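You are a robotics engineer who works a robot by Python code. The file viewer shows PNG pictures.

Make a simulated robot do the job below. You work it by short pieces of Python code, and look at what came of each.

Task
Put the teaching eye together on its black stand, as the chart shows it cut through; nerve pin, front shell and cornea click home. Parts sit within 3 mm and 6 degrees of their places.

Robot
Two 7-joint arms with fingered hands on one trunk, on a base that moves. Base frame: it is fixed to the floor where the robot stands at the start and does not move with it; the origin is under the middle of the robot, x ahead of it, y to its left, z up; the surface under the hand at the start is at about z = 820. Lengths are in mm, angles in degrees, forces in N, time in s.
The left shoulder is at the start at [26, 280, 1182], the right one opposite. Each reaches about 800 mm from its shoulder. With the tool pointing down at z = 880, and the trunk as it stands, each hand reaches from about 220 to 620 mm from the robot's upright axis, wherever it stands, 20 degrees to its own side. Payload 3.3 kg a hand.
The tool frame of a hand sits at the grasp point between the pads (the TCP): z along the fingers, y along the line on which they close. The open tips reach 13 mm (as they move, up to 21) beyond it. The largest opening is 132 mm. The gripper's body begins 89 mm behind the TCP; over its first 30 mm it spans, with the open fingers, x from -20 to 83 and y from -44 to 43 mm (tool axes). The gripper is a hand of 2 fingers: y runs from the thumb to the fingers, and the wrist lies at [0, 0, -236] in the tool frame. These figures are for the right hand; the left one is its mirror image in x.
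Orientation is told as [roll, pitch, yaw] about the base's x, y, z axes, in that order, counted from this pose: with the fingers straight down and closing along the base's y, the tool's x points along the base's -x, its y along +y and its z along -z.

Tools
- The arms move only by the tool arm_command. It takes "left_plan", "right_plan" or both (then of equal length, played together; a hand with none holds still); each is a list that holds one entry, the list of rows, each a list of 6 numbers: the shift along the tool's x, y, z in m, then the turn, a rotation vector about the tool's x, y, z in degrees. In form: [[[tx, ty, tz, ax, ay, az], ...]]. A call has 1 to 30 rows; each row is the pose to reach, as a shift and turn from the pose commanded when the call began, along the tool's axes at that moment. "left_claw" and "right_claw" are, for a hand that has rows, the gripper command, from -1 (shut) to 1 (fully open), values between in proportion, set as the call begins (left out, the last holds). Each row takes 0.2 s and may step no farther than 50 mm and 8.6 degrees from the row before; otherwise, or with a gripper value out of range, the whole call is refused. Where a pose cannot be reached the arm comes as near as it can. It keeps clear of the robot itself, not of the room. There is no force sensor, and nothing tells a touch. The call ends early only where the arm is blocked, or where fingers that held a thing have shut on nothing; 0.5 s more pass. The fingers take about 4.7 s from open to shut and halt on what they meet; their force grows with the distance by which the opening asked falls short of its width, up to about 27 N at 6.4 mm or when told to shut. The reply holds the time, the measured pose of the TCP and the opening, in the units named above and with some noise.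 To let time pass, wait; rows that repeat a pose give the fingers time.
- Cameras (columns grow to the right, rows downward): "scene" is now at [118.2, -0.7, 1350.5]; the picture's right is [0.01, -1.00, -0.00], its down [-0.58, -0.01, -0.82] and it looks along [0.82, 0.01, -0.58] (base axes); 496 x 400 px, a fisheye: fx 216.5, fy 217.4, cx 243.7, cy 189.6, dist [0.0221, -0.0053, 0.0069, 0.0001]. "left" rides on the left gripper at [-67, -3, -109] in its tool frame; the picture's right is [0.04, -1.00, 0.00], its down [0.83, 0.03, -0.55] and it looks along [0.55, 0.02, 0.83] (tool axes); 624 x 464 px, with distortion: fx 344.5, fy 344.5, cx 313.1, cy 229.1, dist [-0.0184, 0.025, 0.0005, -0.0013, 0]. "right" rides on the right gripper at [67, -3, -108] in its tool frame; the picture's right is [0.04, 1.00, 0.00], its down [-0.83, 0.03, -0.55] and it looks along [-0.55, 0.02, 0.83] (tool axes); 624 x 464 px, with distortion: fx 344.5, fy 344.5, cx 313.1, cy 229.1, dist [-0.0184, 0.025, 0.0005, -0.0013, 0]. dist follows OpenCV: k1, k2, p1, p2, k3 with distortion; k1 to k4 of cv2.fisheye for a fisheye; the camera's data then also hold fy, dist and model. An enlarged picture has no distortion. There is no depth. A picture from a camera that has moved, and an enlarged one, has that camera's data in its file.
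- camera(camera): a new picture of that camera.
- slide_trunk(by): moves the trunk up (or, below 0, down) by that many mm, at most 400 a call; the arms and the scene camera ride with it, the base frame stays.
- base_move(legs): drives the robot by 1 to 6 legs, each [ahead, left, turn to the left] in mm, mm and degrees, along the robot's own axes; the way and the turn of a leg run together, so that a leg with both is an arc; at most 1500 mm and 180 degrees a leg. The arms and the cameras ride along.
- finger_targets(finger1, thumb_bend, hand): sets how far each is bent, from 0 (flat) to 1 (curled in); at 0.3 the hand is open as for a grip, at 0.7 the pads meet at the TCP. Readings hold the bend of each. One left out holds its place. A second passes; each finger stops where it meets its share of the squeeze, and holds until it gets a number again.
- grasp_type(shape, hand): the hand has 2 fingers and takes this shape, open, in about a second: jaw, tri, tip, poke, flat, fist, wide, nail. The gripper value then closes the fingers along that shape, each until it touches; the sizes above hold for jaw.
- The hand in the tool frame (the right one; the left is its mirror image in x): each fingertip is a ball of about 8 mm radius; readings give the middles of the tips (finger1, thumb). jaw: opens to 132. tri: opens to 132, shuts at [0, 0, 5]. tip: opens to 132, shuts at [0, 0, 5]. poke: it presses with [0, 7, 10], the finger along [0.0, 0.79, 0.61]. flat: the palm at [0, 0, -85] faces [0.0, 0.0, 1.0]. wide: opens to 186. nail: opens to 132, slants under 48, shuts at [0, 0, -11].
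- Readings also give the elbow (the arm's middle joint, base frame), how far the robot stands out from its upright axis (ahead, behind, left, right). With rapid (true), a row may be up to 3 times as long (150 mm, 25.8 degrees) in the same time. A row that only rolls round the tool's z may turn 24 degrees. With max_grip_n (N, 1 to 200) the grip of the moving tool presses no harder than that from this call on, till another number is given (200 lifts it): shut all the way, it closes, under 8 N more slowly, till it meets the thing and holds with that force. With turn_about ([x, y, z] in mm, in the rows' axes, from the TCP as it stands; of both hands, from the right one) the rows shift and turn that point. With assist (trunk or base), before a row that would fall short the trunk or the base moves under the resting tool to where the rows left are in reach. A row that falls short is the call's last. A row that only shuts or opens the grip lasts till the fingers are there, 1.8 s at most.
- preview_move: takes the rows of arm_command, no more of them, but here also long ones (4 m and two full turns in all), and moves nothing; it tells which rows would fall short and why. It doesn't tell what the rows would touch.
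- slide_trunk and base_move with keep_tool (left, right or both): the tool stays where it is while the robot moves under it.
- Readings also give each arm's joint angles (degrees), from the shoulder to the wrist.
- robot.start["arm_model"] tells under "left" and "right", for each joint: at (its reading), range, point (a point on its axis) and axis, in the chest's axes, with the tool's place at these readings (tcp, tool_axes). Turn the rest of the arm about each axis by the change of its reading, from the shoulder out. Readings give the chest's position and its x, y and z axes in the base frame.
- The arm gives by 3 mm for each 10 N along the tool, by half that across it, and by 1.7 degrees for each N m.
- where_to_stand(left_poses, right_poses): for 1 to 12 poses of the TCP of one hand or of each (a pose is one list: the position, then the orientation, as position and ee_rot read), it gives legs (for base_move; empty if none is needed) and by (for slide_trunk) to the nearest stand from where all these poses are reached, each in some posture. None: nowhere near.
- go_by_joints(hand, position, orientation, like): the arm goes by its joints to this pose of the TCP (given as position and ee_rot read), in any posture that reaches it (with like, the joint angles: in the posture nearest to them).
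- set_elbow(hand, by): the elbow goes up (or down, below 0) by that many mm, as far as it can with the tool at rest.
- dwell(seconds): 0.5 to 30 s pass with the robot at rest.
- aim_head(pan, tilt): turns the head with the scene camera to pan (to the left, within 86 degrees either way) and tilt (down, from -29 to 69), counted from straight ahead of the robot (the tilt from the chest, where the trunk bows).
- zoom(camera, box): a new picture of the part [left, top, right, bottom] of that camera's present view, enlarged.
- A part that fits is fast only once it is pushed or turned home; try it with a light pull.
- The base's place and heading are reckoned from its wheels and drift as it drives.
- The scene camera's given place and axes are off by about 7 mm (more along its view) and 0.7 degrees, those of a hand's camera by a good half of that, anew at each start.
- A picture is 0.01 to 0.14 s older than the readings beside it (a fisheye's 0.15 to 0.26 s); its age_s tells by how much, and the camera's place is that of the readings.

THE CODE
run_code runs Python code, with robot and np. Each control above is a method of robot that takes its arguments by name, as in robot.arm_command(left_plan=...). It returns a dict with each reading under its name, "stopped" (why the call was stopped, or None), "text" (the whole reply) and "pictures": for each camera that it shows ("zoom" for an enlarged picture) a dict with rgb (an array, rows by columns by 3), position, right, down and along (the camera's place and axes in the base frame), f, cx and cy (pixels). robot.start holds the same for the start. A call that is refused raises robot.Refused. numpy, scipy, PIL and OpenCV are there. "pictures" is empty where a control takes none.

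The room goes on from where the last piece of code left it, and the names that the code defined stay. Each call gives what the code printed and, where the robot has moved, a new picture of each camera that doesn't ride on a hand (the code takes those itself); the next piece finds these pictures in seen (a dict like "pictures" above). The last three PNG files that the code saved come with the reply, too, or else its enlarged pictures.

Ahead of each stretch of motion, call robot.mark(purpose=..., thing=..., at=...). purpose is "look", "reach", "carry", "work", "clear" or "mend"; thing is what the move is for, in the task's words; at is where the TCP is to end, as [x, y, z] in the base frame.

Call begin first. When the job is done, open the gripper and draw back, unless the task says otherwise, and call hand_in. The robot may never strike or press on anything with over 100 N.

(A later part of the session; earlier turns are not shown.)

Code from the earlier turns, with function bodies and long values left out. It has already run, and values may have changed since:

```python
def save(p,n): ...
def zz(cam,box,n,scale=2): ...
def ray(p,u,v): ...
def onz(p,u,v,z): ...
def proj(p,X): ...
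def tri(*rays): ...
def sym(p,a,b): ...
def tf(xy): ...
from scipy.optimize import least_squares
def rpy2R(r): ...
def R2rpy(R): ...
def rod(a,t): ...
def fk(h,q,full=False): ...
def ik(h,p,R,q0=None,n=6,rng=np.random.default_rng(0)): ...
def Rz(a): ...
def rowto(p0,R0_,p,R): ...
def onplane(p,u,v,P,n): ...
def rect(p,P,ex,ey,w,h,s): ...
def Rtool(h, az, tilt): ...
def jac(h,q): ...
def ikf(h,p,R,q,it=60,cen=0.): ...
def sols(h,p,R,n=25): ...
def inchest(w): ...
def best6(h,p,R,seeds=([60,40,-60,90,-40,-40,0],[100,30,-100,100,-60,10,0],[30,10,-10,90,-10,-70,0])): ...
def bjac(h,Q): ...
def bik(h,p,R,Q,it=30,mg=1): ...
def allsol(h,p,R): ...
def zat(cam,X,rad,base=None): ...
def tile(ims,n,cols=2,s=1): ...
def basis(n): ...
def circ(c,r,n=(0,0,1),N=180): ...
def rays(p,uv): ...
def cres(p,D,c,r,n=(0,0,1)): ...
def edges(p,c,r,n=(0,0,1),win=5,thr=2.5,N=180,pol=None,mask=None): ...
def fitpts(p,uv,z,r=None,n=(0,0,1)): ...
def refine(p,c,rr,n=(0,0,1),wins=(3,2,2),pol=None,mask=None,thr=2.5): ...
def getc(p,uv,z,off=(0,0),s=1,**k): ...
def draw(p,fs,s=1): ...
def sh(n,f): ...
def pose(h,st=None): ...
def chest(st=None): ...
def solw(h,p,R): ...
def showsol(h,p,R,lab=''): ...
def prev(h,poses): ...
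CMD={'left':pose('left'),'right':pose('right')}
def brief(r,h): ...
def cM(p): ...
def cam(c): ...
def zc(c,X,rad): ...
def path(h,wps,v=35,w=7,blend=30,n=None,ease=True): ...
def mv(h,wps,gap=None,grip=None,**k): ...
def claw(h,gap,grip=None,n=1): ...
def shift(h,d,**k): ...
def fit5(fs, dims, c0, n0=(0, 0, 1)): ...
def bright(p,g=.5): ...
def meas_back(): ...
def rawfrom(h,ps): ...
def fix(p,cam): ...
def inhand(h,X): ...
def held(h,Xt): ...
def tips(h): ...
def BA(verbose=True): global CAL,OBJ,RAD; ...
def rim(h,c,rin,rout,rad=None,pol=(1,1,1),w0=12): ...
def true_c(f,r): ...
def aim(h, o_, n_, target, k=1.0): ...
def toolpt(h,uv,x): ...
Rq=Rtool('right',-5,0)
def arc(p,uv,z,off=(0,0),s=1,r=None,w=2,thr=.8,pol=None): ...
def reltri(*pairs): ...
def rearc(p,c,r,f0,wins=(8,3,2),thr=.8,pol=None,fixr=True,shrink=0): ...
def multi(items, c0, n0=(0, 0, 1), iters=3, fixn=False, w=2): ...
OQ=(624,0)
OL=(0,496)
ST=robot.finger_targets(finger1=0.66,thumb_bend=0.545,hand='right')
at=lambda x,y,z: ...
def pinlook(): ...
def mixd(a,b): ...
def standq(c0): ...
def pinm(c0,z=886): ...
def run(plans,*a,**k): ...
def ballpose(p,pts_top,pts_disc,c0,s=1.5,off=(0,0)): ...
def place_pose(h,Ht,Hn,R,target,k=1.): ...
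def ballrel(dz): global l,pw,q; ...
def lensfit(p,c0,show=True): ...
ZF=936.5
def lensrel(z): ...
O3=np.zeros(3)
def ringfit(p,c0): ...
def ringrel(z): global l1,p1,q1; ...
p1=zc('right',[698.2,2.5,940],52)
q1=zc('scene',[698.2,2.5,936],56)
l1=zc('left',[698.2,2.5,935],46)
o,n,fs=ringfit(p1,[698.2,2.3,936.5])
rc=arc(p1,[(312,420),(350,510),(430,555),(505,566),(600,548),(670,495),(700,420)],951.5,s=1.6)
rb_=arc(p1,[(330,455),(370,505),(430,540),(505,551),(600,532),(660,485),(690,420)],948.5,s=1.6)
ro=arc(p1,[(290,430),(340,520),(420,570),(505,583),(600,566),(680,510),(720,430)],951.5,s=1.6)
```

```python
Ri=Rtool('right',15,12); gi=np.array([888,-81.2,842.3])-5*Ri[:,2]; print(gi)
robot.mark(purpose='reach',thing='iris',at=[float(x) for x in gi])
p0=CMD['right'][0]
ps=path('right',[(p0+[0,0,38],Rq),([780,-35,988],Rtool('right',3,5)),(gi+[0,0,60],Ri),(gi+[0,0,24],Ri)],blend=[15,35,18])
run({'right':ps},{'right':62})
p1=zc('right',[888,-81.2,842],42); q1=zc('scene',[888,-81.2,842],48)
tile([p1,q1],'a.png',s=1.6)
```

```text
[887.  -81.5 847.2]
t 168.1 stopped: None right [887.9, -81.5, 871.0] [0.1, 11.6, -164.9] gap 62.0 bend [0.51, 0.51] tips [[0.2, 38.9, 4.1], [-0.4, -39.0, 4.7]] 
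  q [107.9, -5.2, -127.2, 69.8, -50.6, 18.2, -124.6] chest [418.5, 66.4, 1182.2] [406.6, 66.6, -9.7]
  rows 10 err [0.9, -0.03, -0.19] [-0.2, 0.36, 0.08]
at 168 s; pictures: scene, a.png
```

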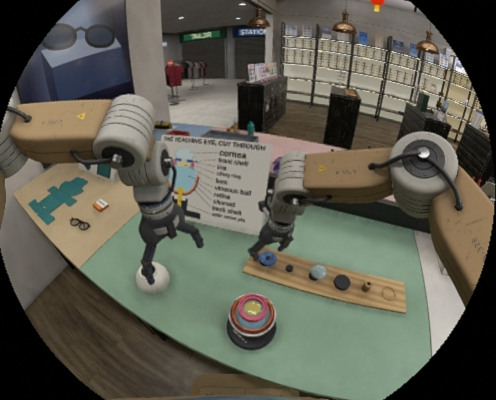

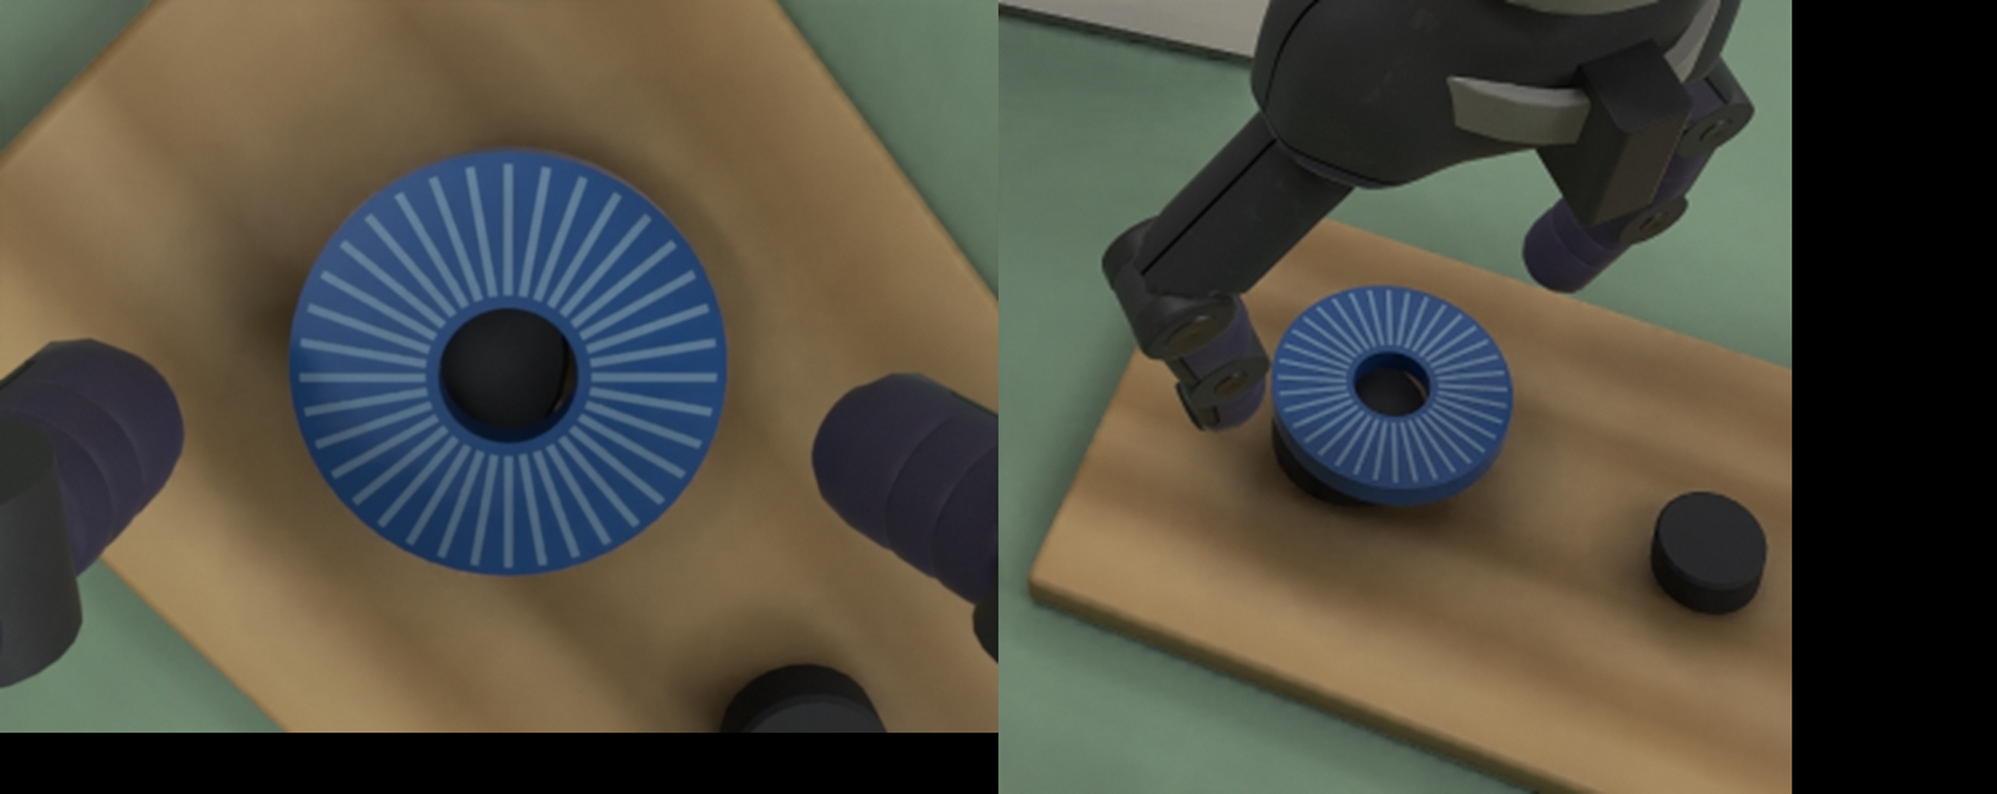

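```python
ir_t=getc(p1,[(290,370),(355,212),(508,151),(660,212),(727,370),(665,515),(508,576),(355,518)],844,s=1.6,pol=(1,.3,-.6)); sh('top',ir_t); print(true_c(ir_t,24.8))
ir_i=getc(p1,[(439,375),(460,327),(508,308),(557,327),(578,375),(557,423),(508,443),(460,423)],844,s=1.6,pol=(0,.5,1),thr=1,wins=(2,2)); sh('hole',ir_i)
ir_q=arc(q1,[(1273,375),(1310,305),(1385,285),(1465,312),(1512,390)],844,off=OQ,s=1.6); sh('q top',ir_q)
ir_qb=arc(q1,[(1290,455),(1340,493),(1400,505),(1460,488),(1500,448)],838.4,off=OQ,s=1.6); sh('q bot',ir_qb)
reltri((ir_t,O3),(ir_q,O3))
P=[onz(q1,*(np.array(u)/1.6-OQ),828) for u in [(1273,440),(1281,463),(1305,490),(1340,503)]]+[onz(q1,*(np.array(u)/1.6-OQ),838.2) for u in [(1408,373),(1419,385),(1424,398)]]+[onz(p1,*(np.array(u)/1.6),838.2) for u in [(560,345),(562,375),(555,408)]]
P=np.array(P); s_=least_squares(lambda x:np.hypot(*(P[:,:2]-x[:2]).T)-x[2],[888,-72,15]); print('pad',s_.x,s_.fun)
tile([draw(p1,[ir_t,ir_i,(np.r_[s_.x[:2],838.2],s_.x[2])]),draw(q1,[ir_q,ir_qb,(np.r_[s_.x[:2],828],s_.x[2])])],'a.png',s=1.6)
```

```text
top [888.73, -81.71, 844.0] r 24.77 n 180 rms 0.05
[888.7 -81.7 843.8]
hole [888.66, -81.75, 844.0] r 7.89 n 180 rms 0.03
q top [887.31, -80.95, 844.0] r 24.75 n 87 rms 0.08
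q bot [887.29, -80.91, 838.4] r 24.66 n 60 rms 0.07
  rel [888.38, -81.59, 842.46] miss [0.25, 0.25]
pad [886.5 -72.8  15.6] [ 0.2 -0.1  0.  -0.2 -0.3  0.1 -0.1 -0.2  0.2  0.5]
at 168 s; pictures: a.png
```

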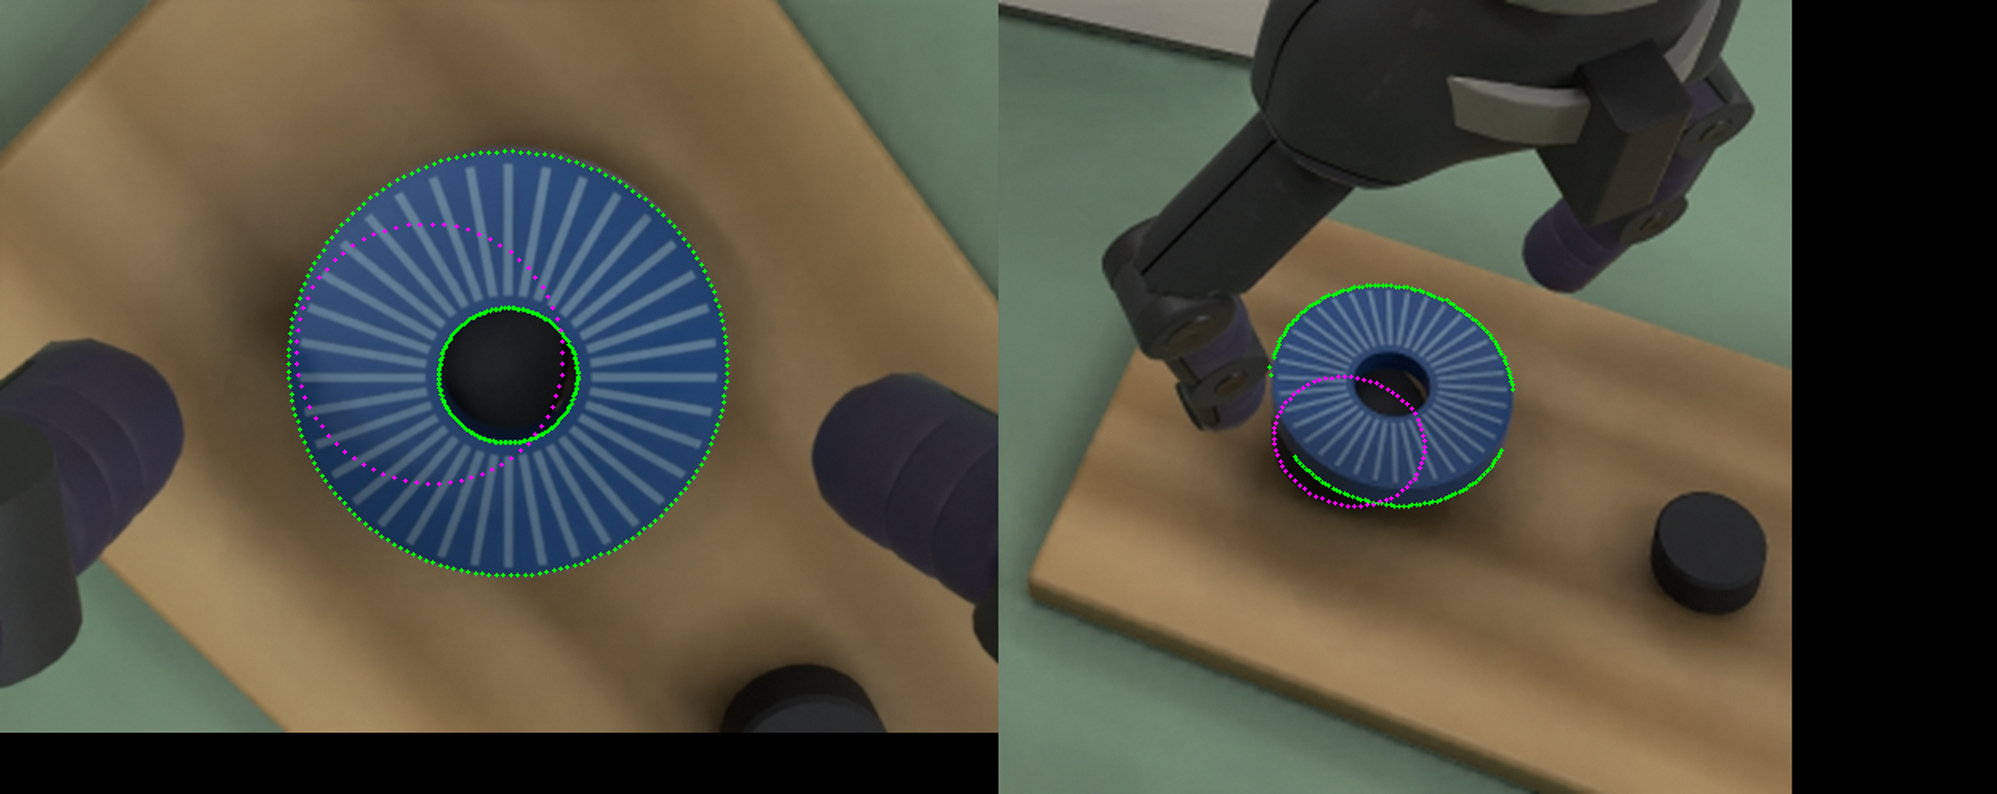

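```python
def irisfit(p,c0,n0=(0,0,1)):
    c0=np.array(c0,float); cu=proj(p,c0+[0,0,5.6])[0]
    a=refine(p,c0+[0,0,5.6],24.8,wins=(12,5,3,2),pol=(1,0,-.75),thr=1,mask=lambda E:np.abs(E[:,1]-cu[1])>.3*np.abs(E[:,0]-cu[0]))
    o,n=fit5([a],[(24.8,5.6)],c0); return o,n,[a]
gi=np.array([888.7,-81.7,841.7])-4.6*Ri[:,2]-1.0*Ri[:,1]; print(gi)
robot.mark(purpose='reach',thing='iris',at=[float(x) for x in gi])
mv('right',[(gi,Ri)],v=12,gap=58)
p1=zc('right',[888.7,-81.7,842],42); o,n,fs=irisfit(p1,[888.7,-81.7,838.2]); T=tips('right'); d=T.mean(0)-o; print('tips rel. iris bottom',d,T-o)
q1=zc('scene',[888,-81.2,842],48)
tile([draw(p1,fs),q1],'a.png',s=1.6)
```

```text
[887.5 -81.  846.2]
t 169.3 stopped: None right [888.7, -80.3, 844.7] [0.0, 11.7, -165.0] gap 57.7 bend [0.53, 0.52] tips [[0.1, 35.4, 4.5], [0.3, -36.9, 4.3]] 
  q [103.3, -5.3, -125.7, 66.9, -51.8, 15.1, -127.3] chest [419.0, 64.7, 1181.8] [406.6, 66.6, -9.7]
  rows 4 err [1.18, 0.68, -1.5] [-0.08, 0.29, 0.0]
  origin [887.82, -81.62, 838.71] lean x,y deg [-0.91, -0.03] rms 0.030
tips rel. iris bottom [0.6 1.6 3.2] [[  9.9 -33.3   3.1]
 [ -8.7  36.6   3.3]]
at 169 s; pictures: scene, a.png
```

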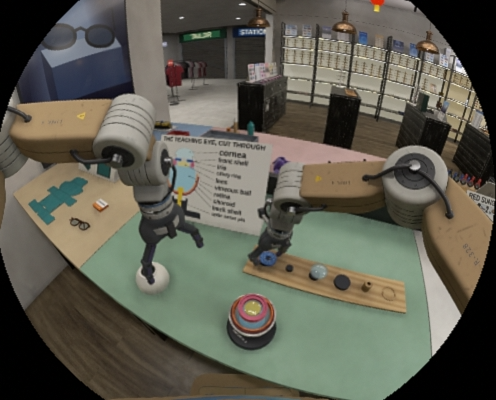

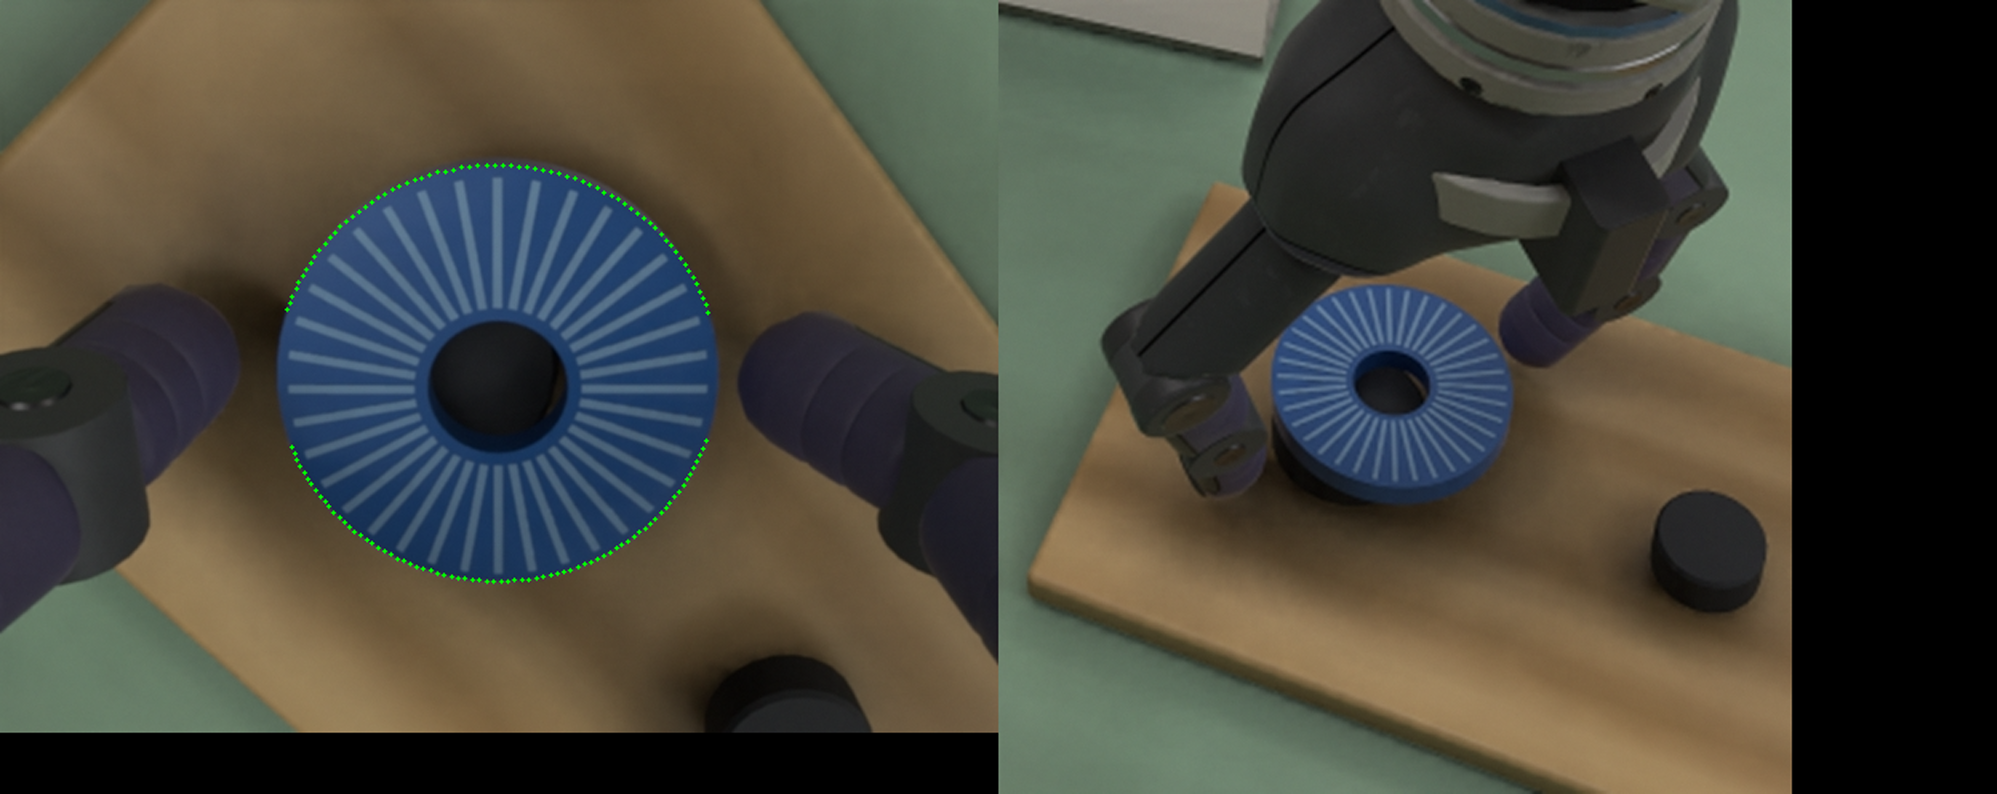

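```python
claw('right',0,grip=4,n=2)
p1=zc('right',[888.7,-81.7,842],42); o,n,fs=irisfit(p1,o); T=tips('right'); print('tips rel. iris bottom',T.mean(0)-o,inhand('right',o))
q1=zc('scene',[888,-81.2,842],48)
tile([draw(p1,fs),q1],'a.png',s=1.6)
```

```text
t 170.7 stopped: None right [888.8, -80.2, 844.7] [0.0, 11.7, -165.0] gap 45.9 bend [0.57, 0.56] tips [[0.0, 29.4, 5.4], [0.3, -31.0, 3.8]] 
  q [103.3, -5.3, -125.7, 66.9, -51.7, 15.1, -127.3] chest [419.0, 64.7, 1181.8] [406.6, 66.6, -9.7]
  rows 2 err [1.28, 0.78, -1.5] [-0.08, 0.29, 0.0]
  origin [887.56, -81.08, 838.71] lean x,y deg [-1.09, -0.11] rms 0.034
tips rel. iris bottom [0.8 1.2 3. ] [-1.5  0.1  7.3]
at 171 s; pictures: scene, a.png
```

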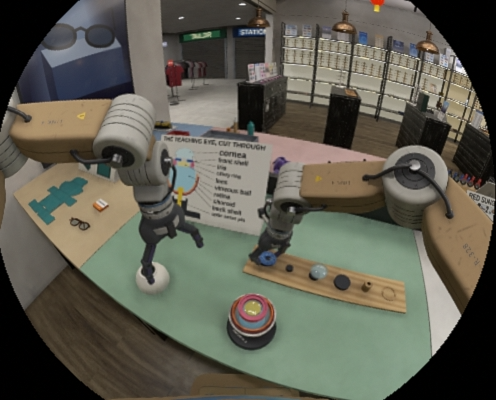

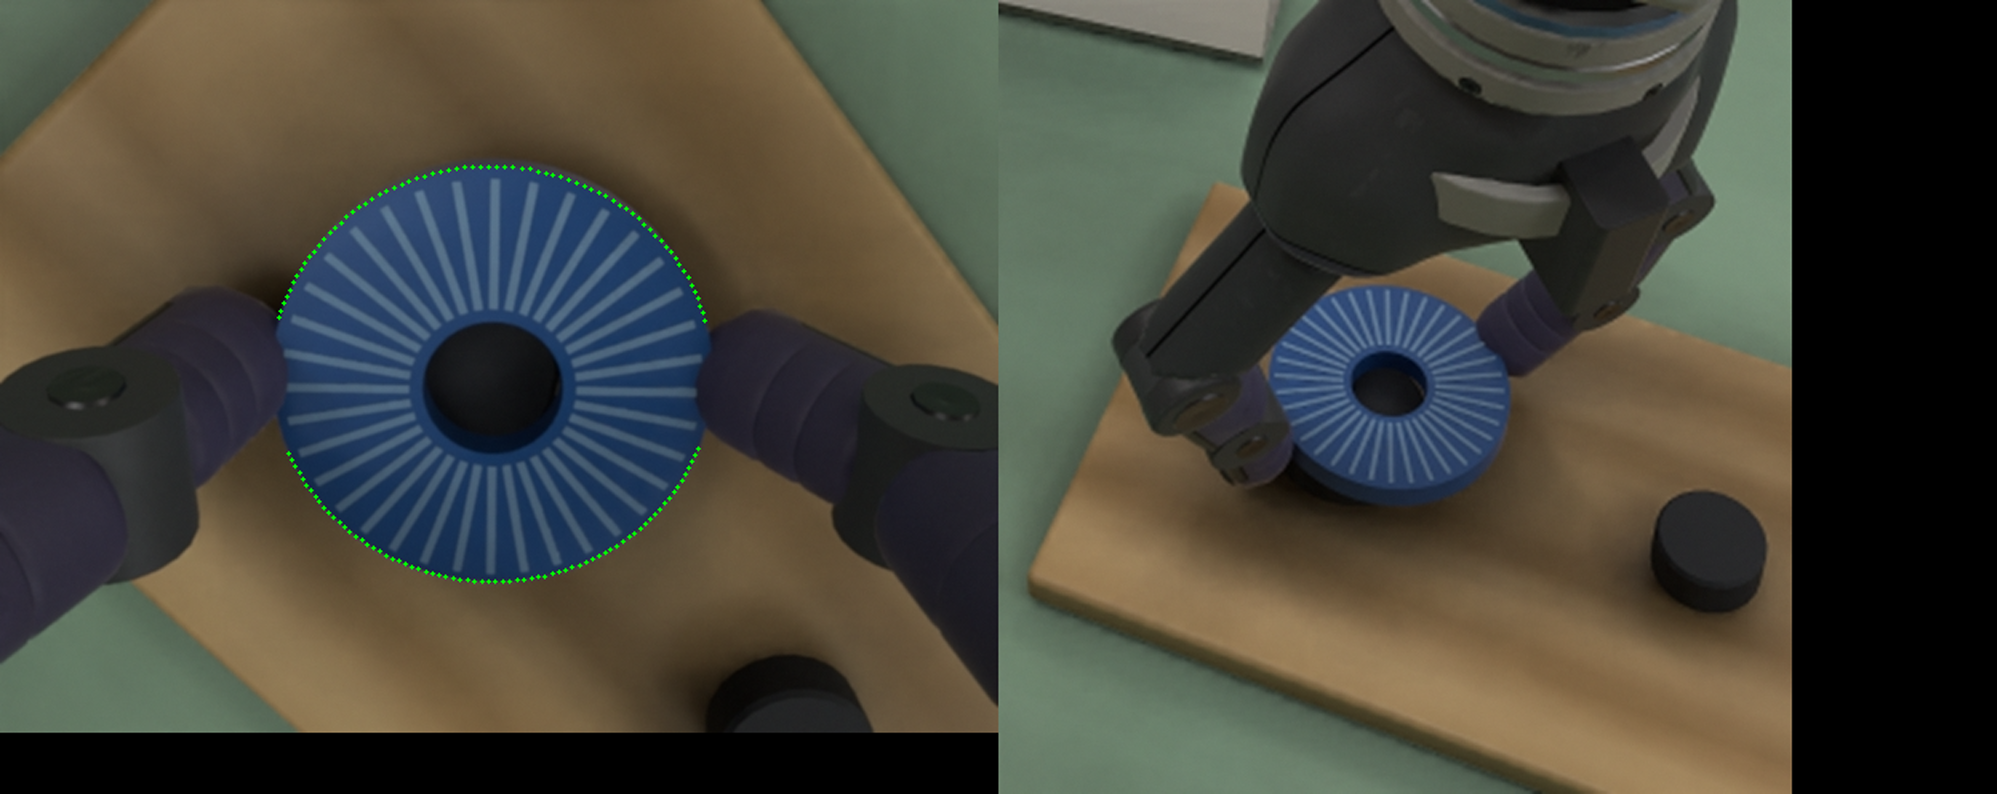

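```python
Ht=inhand('right',o); Hn=Ri.T@n
tp,Rp=place_pose('right',Ht,Hn,Ri,[698.1,2.3,964],k=0); print(tp)
robot.mark(purpose='carry',thing='iris',at=[float(tp[0]),float(tp[1]),965.])
shift('right',[0,0,10],n=2)
p1=zc('right',held('right',Ht)+[0,0,4],42); o,n,fs=irisfit(p1,held('right',Ht)); d=inhand('right',o)-Ht; print('slip',d,ST['right_finger_gap'])
if np.linalg.norm(d)<.9 and ST['right_finger_gap']>43 and n[2]>.997:
    p0=CMD['right'][0]
    mv('right',[(p0+[0,0,25],Ri),([780,-35,992],Ri),([tp[0],tp[1],992],Ri),(tp,Ri)],v=28,blend=[12,35,15])
    p1=zc('right',[698.2,2.5,958],42); q1=zc('scene',[698.2,2.5,958],45); l1=zc('left',[698.2,2.5,955],34)
    o,n,fs=irisfit(p1,held('right',Ht))
    tile([draw(p1,fs),q1,l1],'a.png',s=1.6)
else: tile([draw(p1,fs)],'a.png',s=1.6)
```

```text
[698.1   2.4 971.5]
t 171.5 stopped: None right [888.4, -79.8, 855.1] [0.1, 11.7, -165.0] gap 45.9 bend [0.56, 0.56] tips [[0.0, 29.4, 5.4], [0.3, -31.0, 3.8]] 
  q [104.6, -5.1, -125.2, 67.5, -52.5, 15.8, -127.1] chest [419.0, 64.7, 1181.8] [406.6, 66.6, -9.7]
  rows 2 err [0.88, 1.18, -1.1] [-0.17, 0.26, -0.02]
  origin [887.54, -81.13, 848.59] lean x,y deg [-0.98, -0.01] rms 0.031
slip [-0.1  0.   0.1] 45.9
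t 174.4 stopped: None right [697.5, 3.2, 971.4] [0.1, 11.8, -164.9] gap 45.9 bend [0.56, 0.56] tips [[0.0, 29.4, 5.4], [0.3, -31.0, 3.8]] 
  q [123.9, -4.3, -98.1, 116.0, -67.5, 12.1, -82.5] chest [419.3, 64.3, 1180.5] [406.6, 66.6, -9.7]
  rows 12 err [-0.56, 0.8, -0.09] [-0.15, 0.17, 0.08]
  origin [698.08, 2.24, 963.88] lean x,y deg [-1.1, 0.09] rms 0.041
at 174 s; pictures: scene, a.png
```

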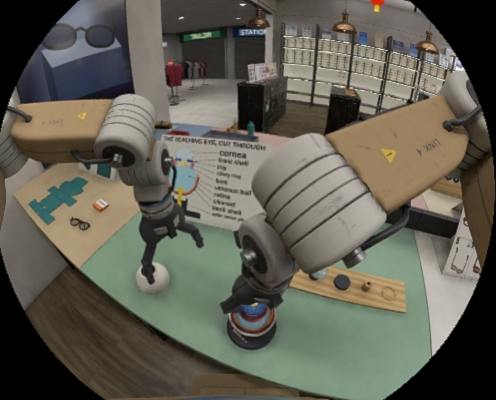

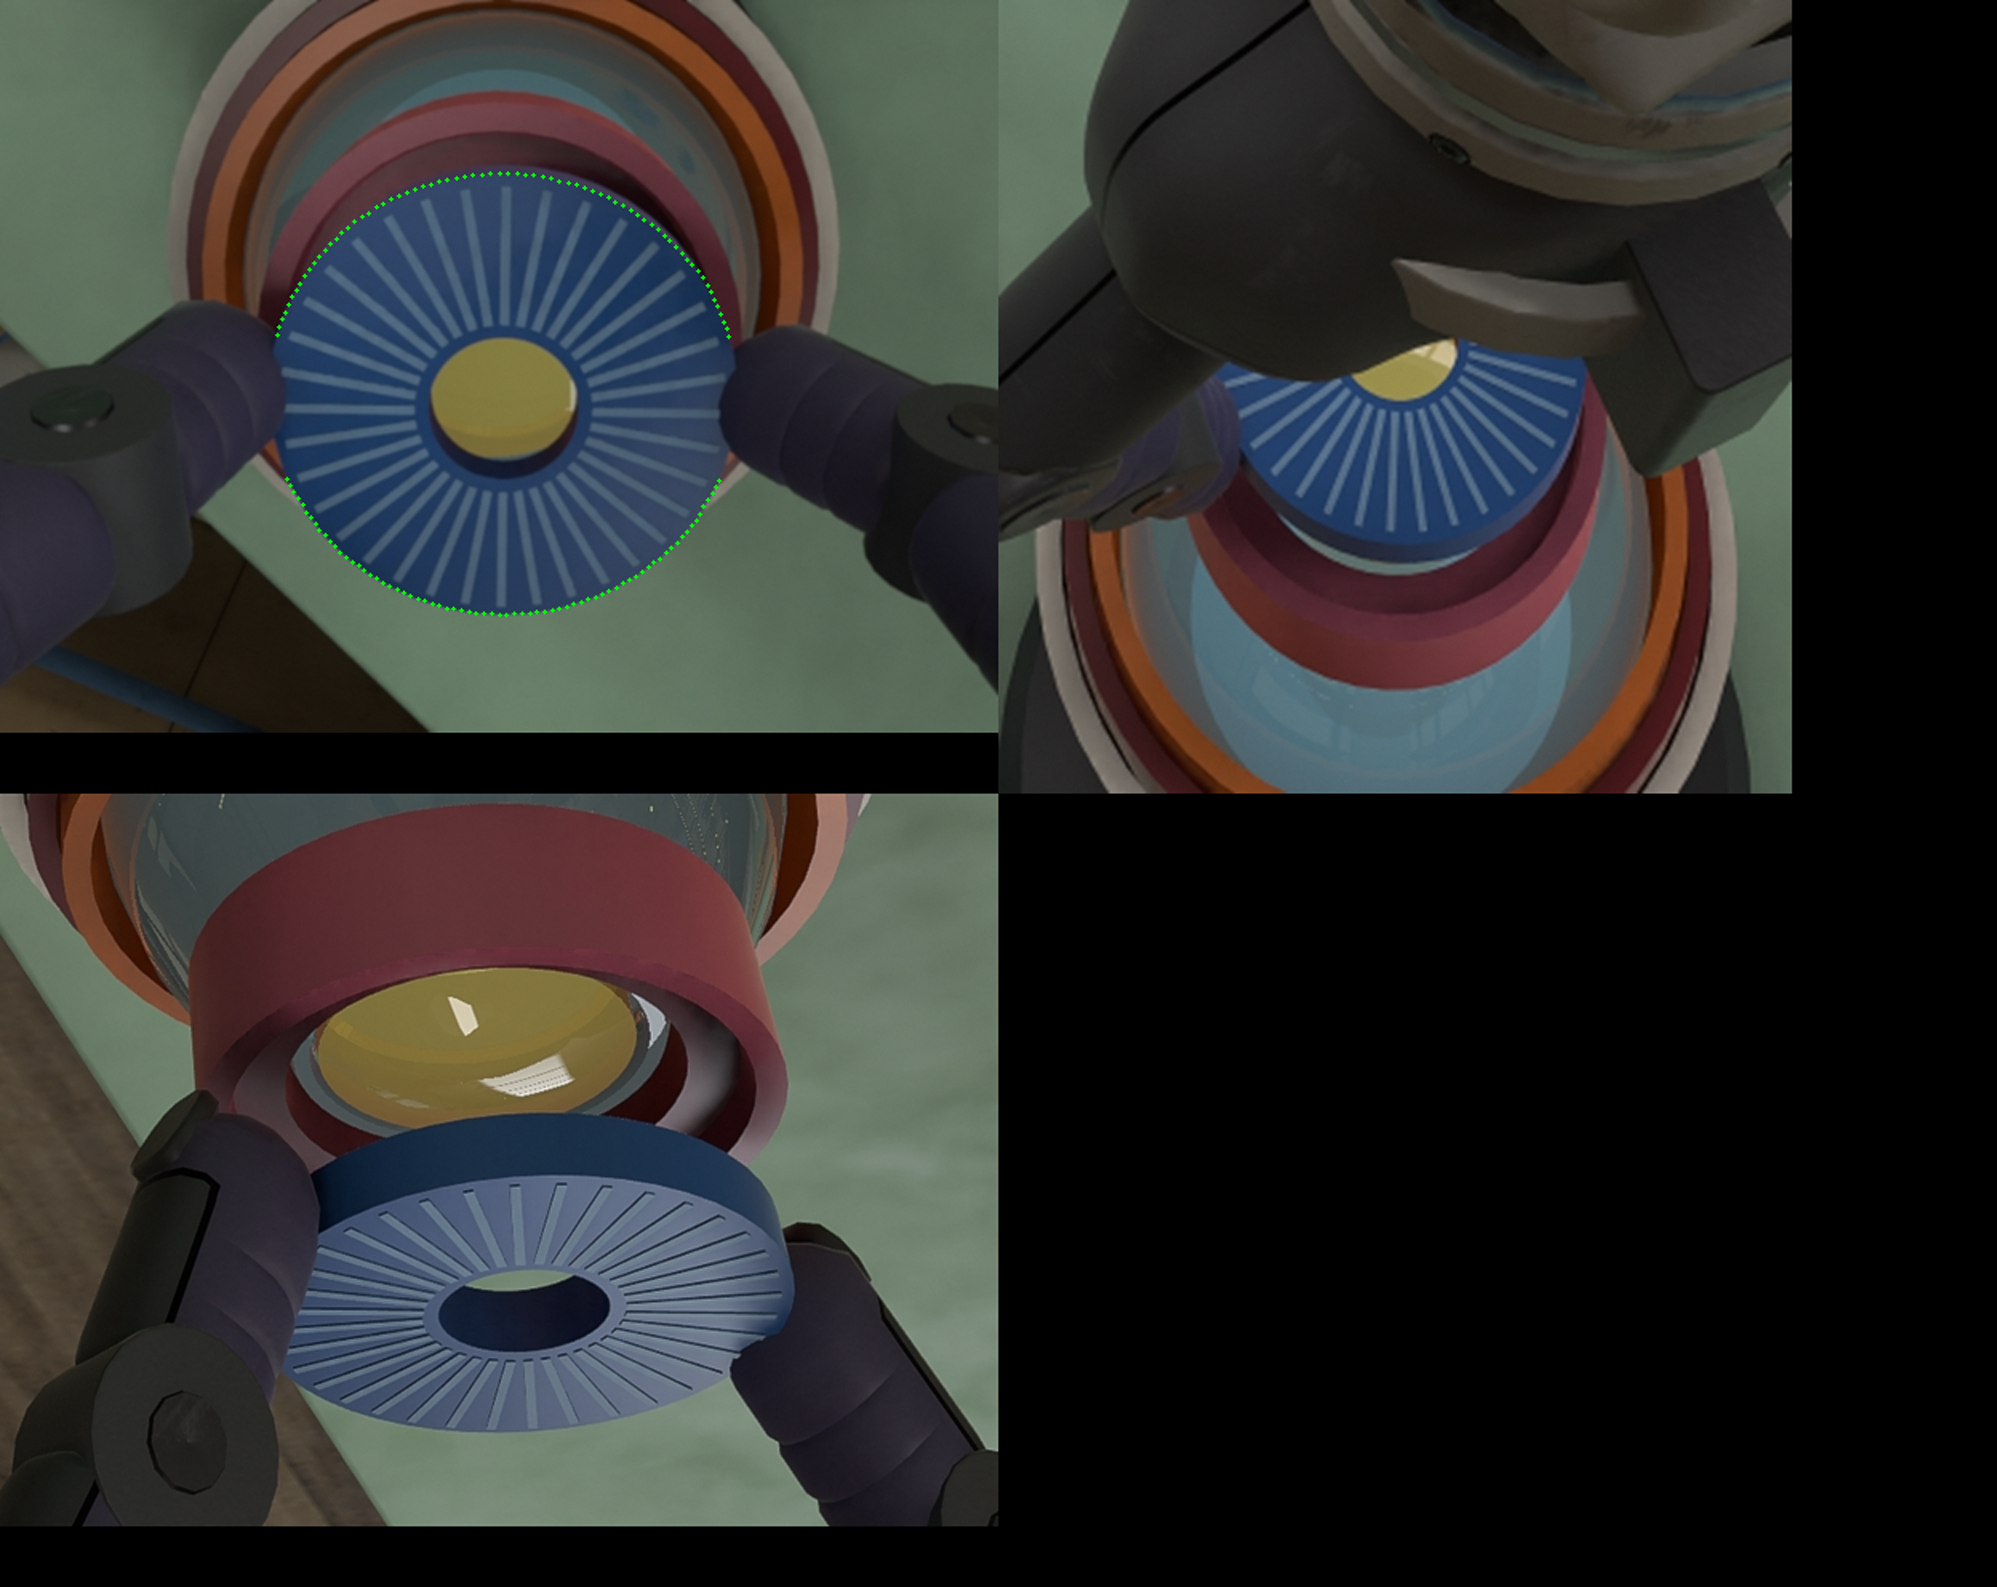

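```python
ZT=951.5
def fx(f,r,**k): return rearc(f['p'],f['c'],r,f,wins=(2,2),**k)
Gh=fx(arc(p1,[(300,260),(320,225),(390,157),(500,131),(610,160),(680,228)],ZT,s=1.6,r=25.9,pol=(1,.5,.5),thr=.4),25.9,pol=(1,.5,.5),thr=.4)
Gq=fx(arc(q1,[(1215,545),(1290,615),(1400,641),(1510,606),(1580,520)],ZT,off=OQ,s=1.6,r=28.9,thr=.4),28.9,thr=.4)
Gq0=fx(arc(q1,[(1205,570),(1290,660),(1400,689),(1510,653),(1580,570)],ZF,off=OQ,s=1.6,r=28.9),28.9)
Gl=fx(arc(l1,[(260,1040),(350,992),(500,965),(620,973),(710,1010),(755,1080),(735,1140)],ZT,off=OL,s=1.6,r=25.9,pol=(1,0,.3),thr=.4),25.9,pol=(1,0,.3),thr=.4)
Gl0=fx(arc(l1,[(205,920),(260,867),(370,818),(500,804),(620,817),(700,860),(740,910)],ZF,off=OL,s=1.6,r=28.9),28.9)
zt=969.6
Ih=dict(c=o+5.6*n,p=p1,E=fs[0]['E'],r=24.8,rms=0)
Iq=fx(arc(q1,[(1250,470),(1310,527),(1400,546),(1490,522),(1560,455)],zt,off=OQ,s=1.6,r=24.8,pol=(0,-.5,-1)),24.8,pol=(0,-.5,-1))
Il=fx(arc(l1,[(330,1230),(420,1192),(550,1176),(680,1192),(765,1232)],zt,off=OL,s=1.6,r=24.8,pol=(-1,-1,-1)),24.8,pol=(-1,-1,-1))
Il0=fx(arc(l1,[(325,1167),(420,1129),(550,1113),(670,1128),(750,1172)],zt-5.6,off=OL,s=1.6,r=24.8),24.8)
for k,f in dict(Gh=Gh,Gq=Gq,Gq0=Gq0,Gl=Gl,Gl0=Gl0,Ih=Ih,Iq=Iq,Il=Il,Il0=Il0).items(): sh(k,f)
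reltri((Ih,Gh),(Iq,Gq),(Il,Gl0))
tile([draw(p1,[Gh,Ih]),draw(q1,[Gq,Gq0,Iq]),draw(l1,[Gl,Gl0,Il,Il0])],'a.png',s=1.3)
```

```text
Gh [698.68, 3.05, 951.5] r 25.90 n 58 rms 0.03
Gq [697.71, 2.91, 951.5] r 28.90 n 55 rms 0.05
Gq0 [697.79, 2.87, 936.5] r 28.90 n 58 rms 0.03
Gl [700.03, 3.82, 951.5] r 25.90 n 67 rms 0.13
Gl0 [699.75, 3.28, 936.5] r 28.90 n 68 rms 0.06
Ih [697.97, 2.25, 969.48] r 24.80 n 144 rms 0.00
Iq [697.53, 2.59, 969.6] r 24.80 n 38 rms 0.04
Il [699.48, 2.99, 969.6] r 24.80 n 50 rms 0.04
Il0 [699.33, 2.78, 964.0] r 24.80 n 49 rms 0.11
  rel [-1.14, -0.24, 29.27] miss [3.98, 3.9, 3.32]
at 174 s; pictures: a.png
```

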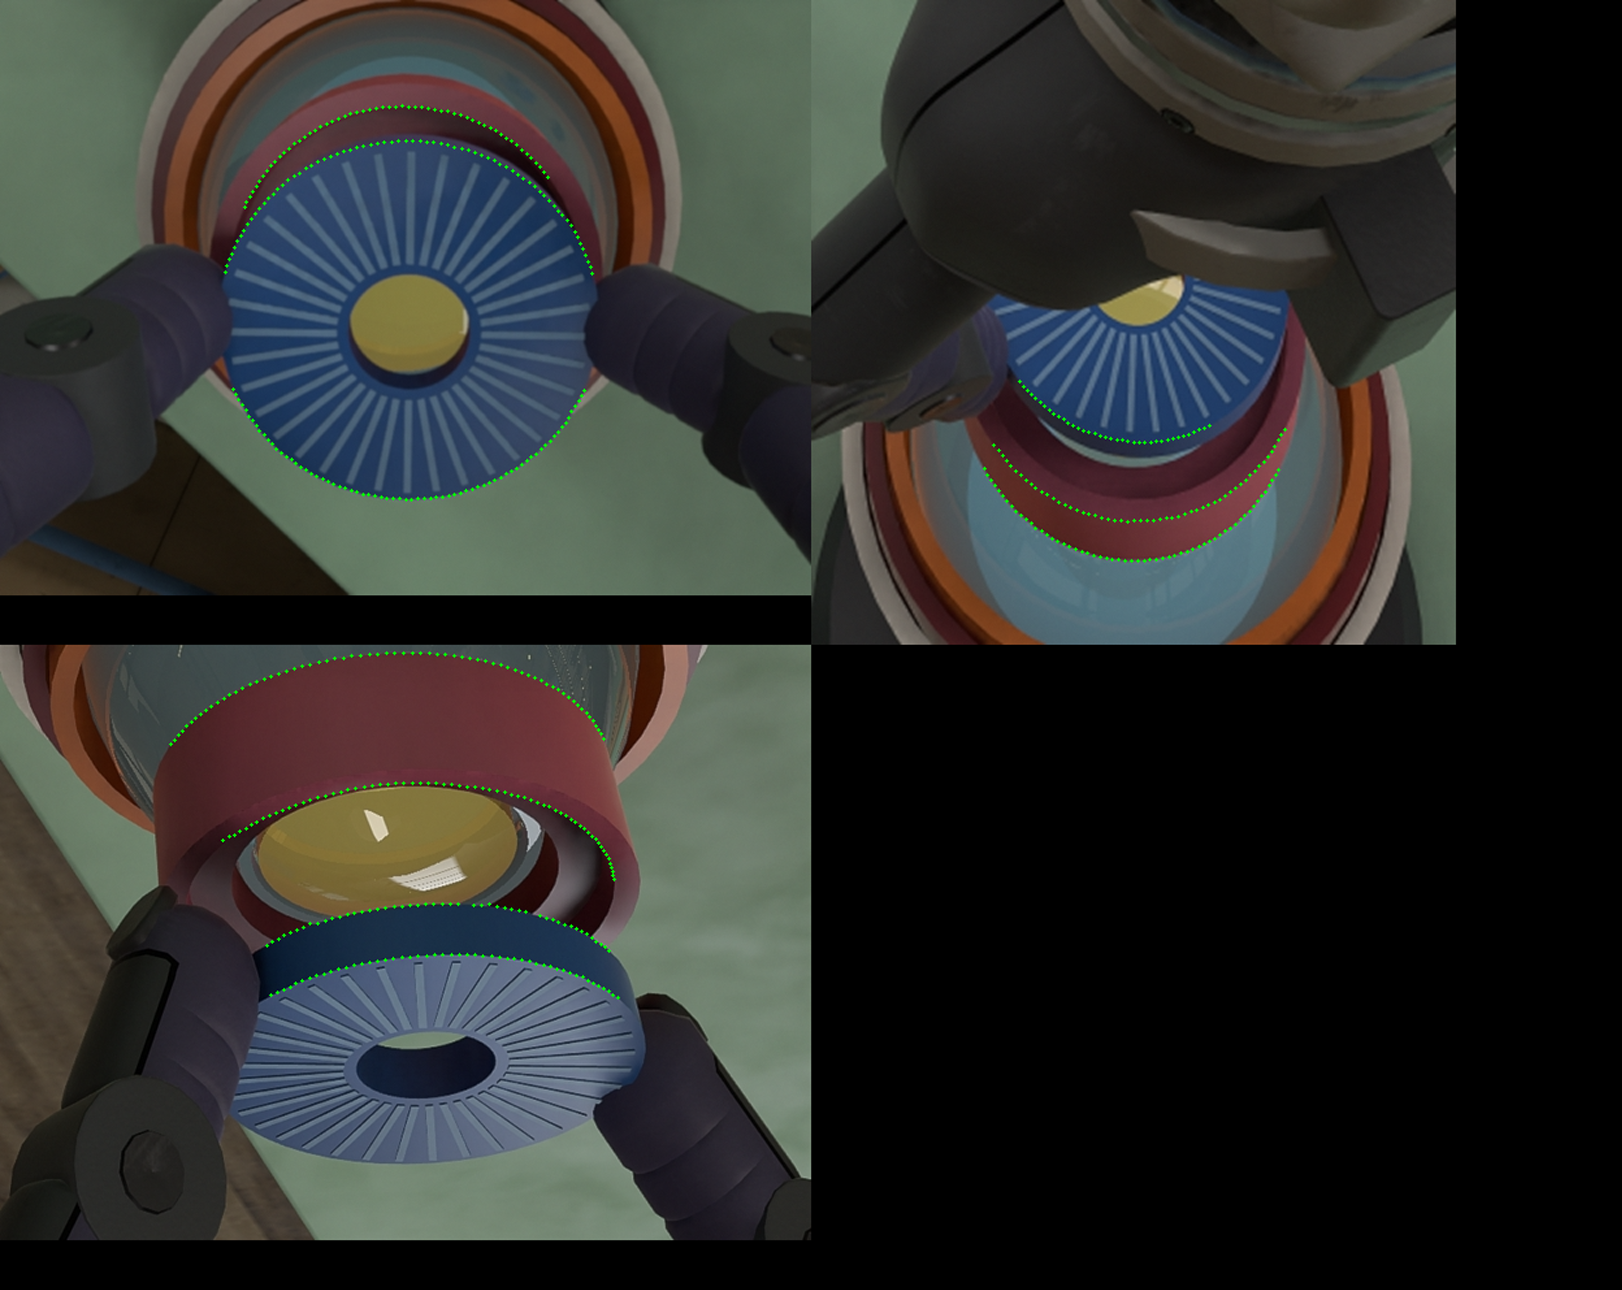

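```python
def irisrel(zt):
    global p1,q1,l1
    p1=zc('right',[698.2,2.5,955],42); q1=zc('scene',[698.2,2.5,955],45); l1=zc('left',[698.2,2.5,952],34)
    g=[rearc(p1,Gh['c'],25.9,Gh,pol=(1,.5,.5),thr=.4,wins=(6,3,2),shrink=.15),rearc(q1,Gq['c'],28.9,Gq,thr=.4,wins=(3,2)),rearc(l1,Gl['c'],25.9,Gl,pol=(1,0,.3),thr=.4,wins=(3,2),shrink=.1)]
    o,n,fs=irisfit(p1,held('right',Ht)); a=dict(c=o+5.6*n,p=p1,E=fs[0]['E'],r=24.8,rms=0)
    b=rearc(q1,np.r_[g[1]['c'][:2],zt],24.8,Iq,pol=(1,-.5,-1),wins=(5,3,2),thr=.5); c=rearc(l1,np.r_[g[2]['c'][:2],zt],24.8,Il,pol=(-1,-1,-1),wins=(6,3,2))
    for k,f in enumerate(g+[a,b,c]): sh(k,f)
    X=reltri((a,g[0]),(b,g[1]),(c,g[2]))
    tile([draw(p1,[a,g[0]]),draw(q1,[g[1],b]),draw(l1,[g[2],c])],'a.png',s=1.6); return X
shift('right',[.45,.5,-6.0],n=3)
X=irisrel(963.6)
```

```text
t 175.3 stopped: None right [698.3, 3.9, 966.3] [0.1, 11.8, -164.9] gap 45.9 bend [0.56, 0.56] tips [[0.0, 29.4, 5.4], [0.3, -31.0, 3.8]] 
  q [123.0, -4.7, -98.9, 115.7, -67.3, 11.2, -82.7] chest [419.2, 64.5, 1180.5] [406.6, 66.6, -9.7]
  rows 3 err [-0.21, 1.0, 0.81] [-0.15, 0.17, 0.08]
  origin [698.55, 2.74, 957.99] lean x,y deg [-1.29, -0.11] rms 0.048
0 [698.28, 2.64, 951.5] r 25.90 n 48 rms 0.04
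1 [697.76, 3.12, 951.5] r 28.90 n 53 rms 0.06
2 [700.47, 3.93, 951.5] r 25.90 n 46 rms 0.11
3 [698.43, 2.73, 963.58] r 24.80 n 144 rms 0.00
4 [698.27, 3.12, 963.6] r 24.80 n 38 rms 0.03
5 [700.4, 3.59, 963.6] r 24.80 n 50 rms 0.05
  rel [0.31, 0.09, 12.43] miss [0.05, 0.06, 0.04]
at 175 s; pictures: scene, a.png
```

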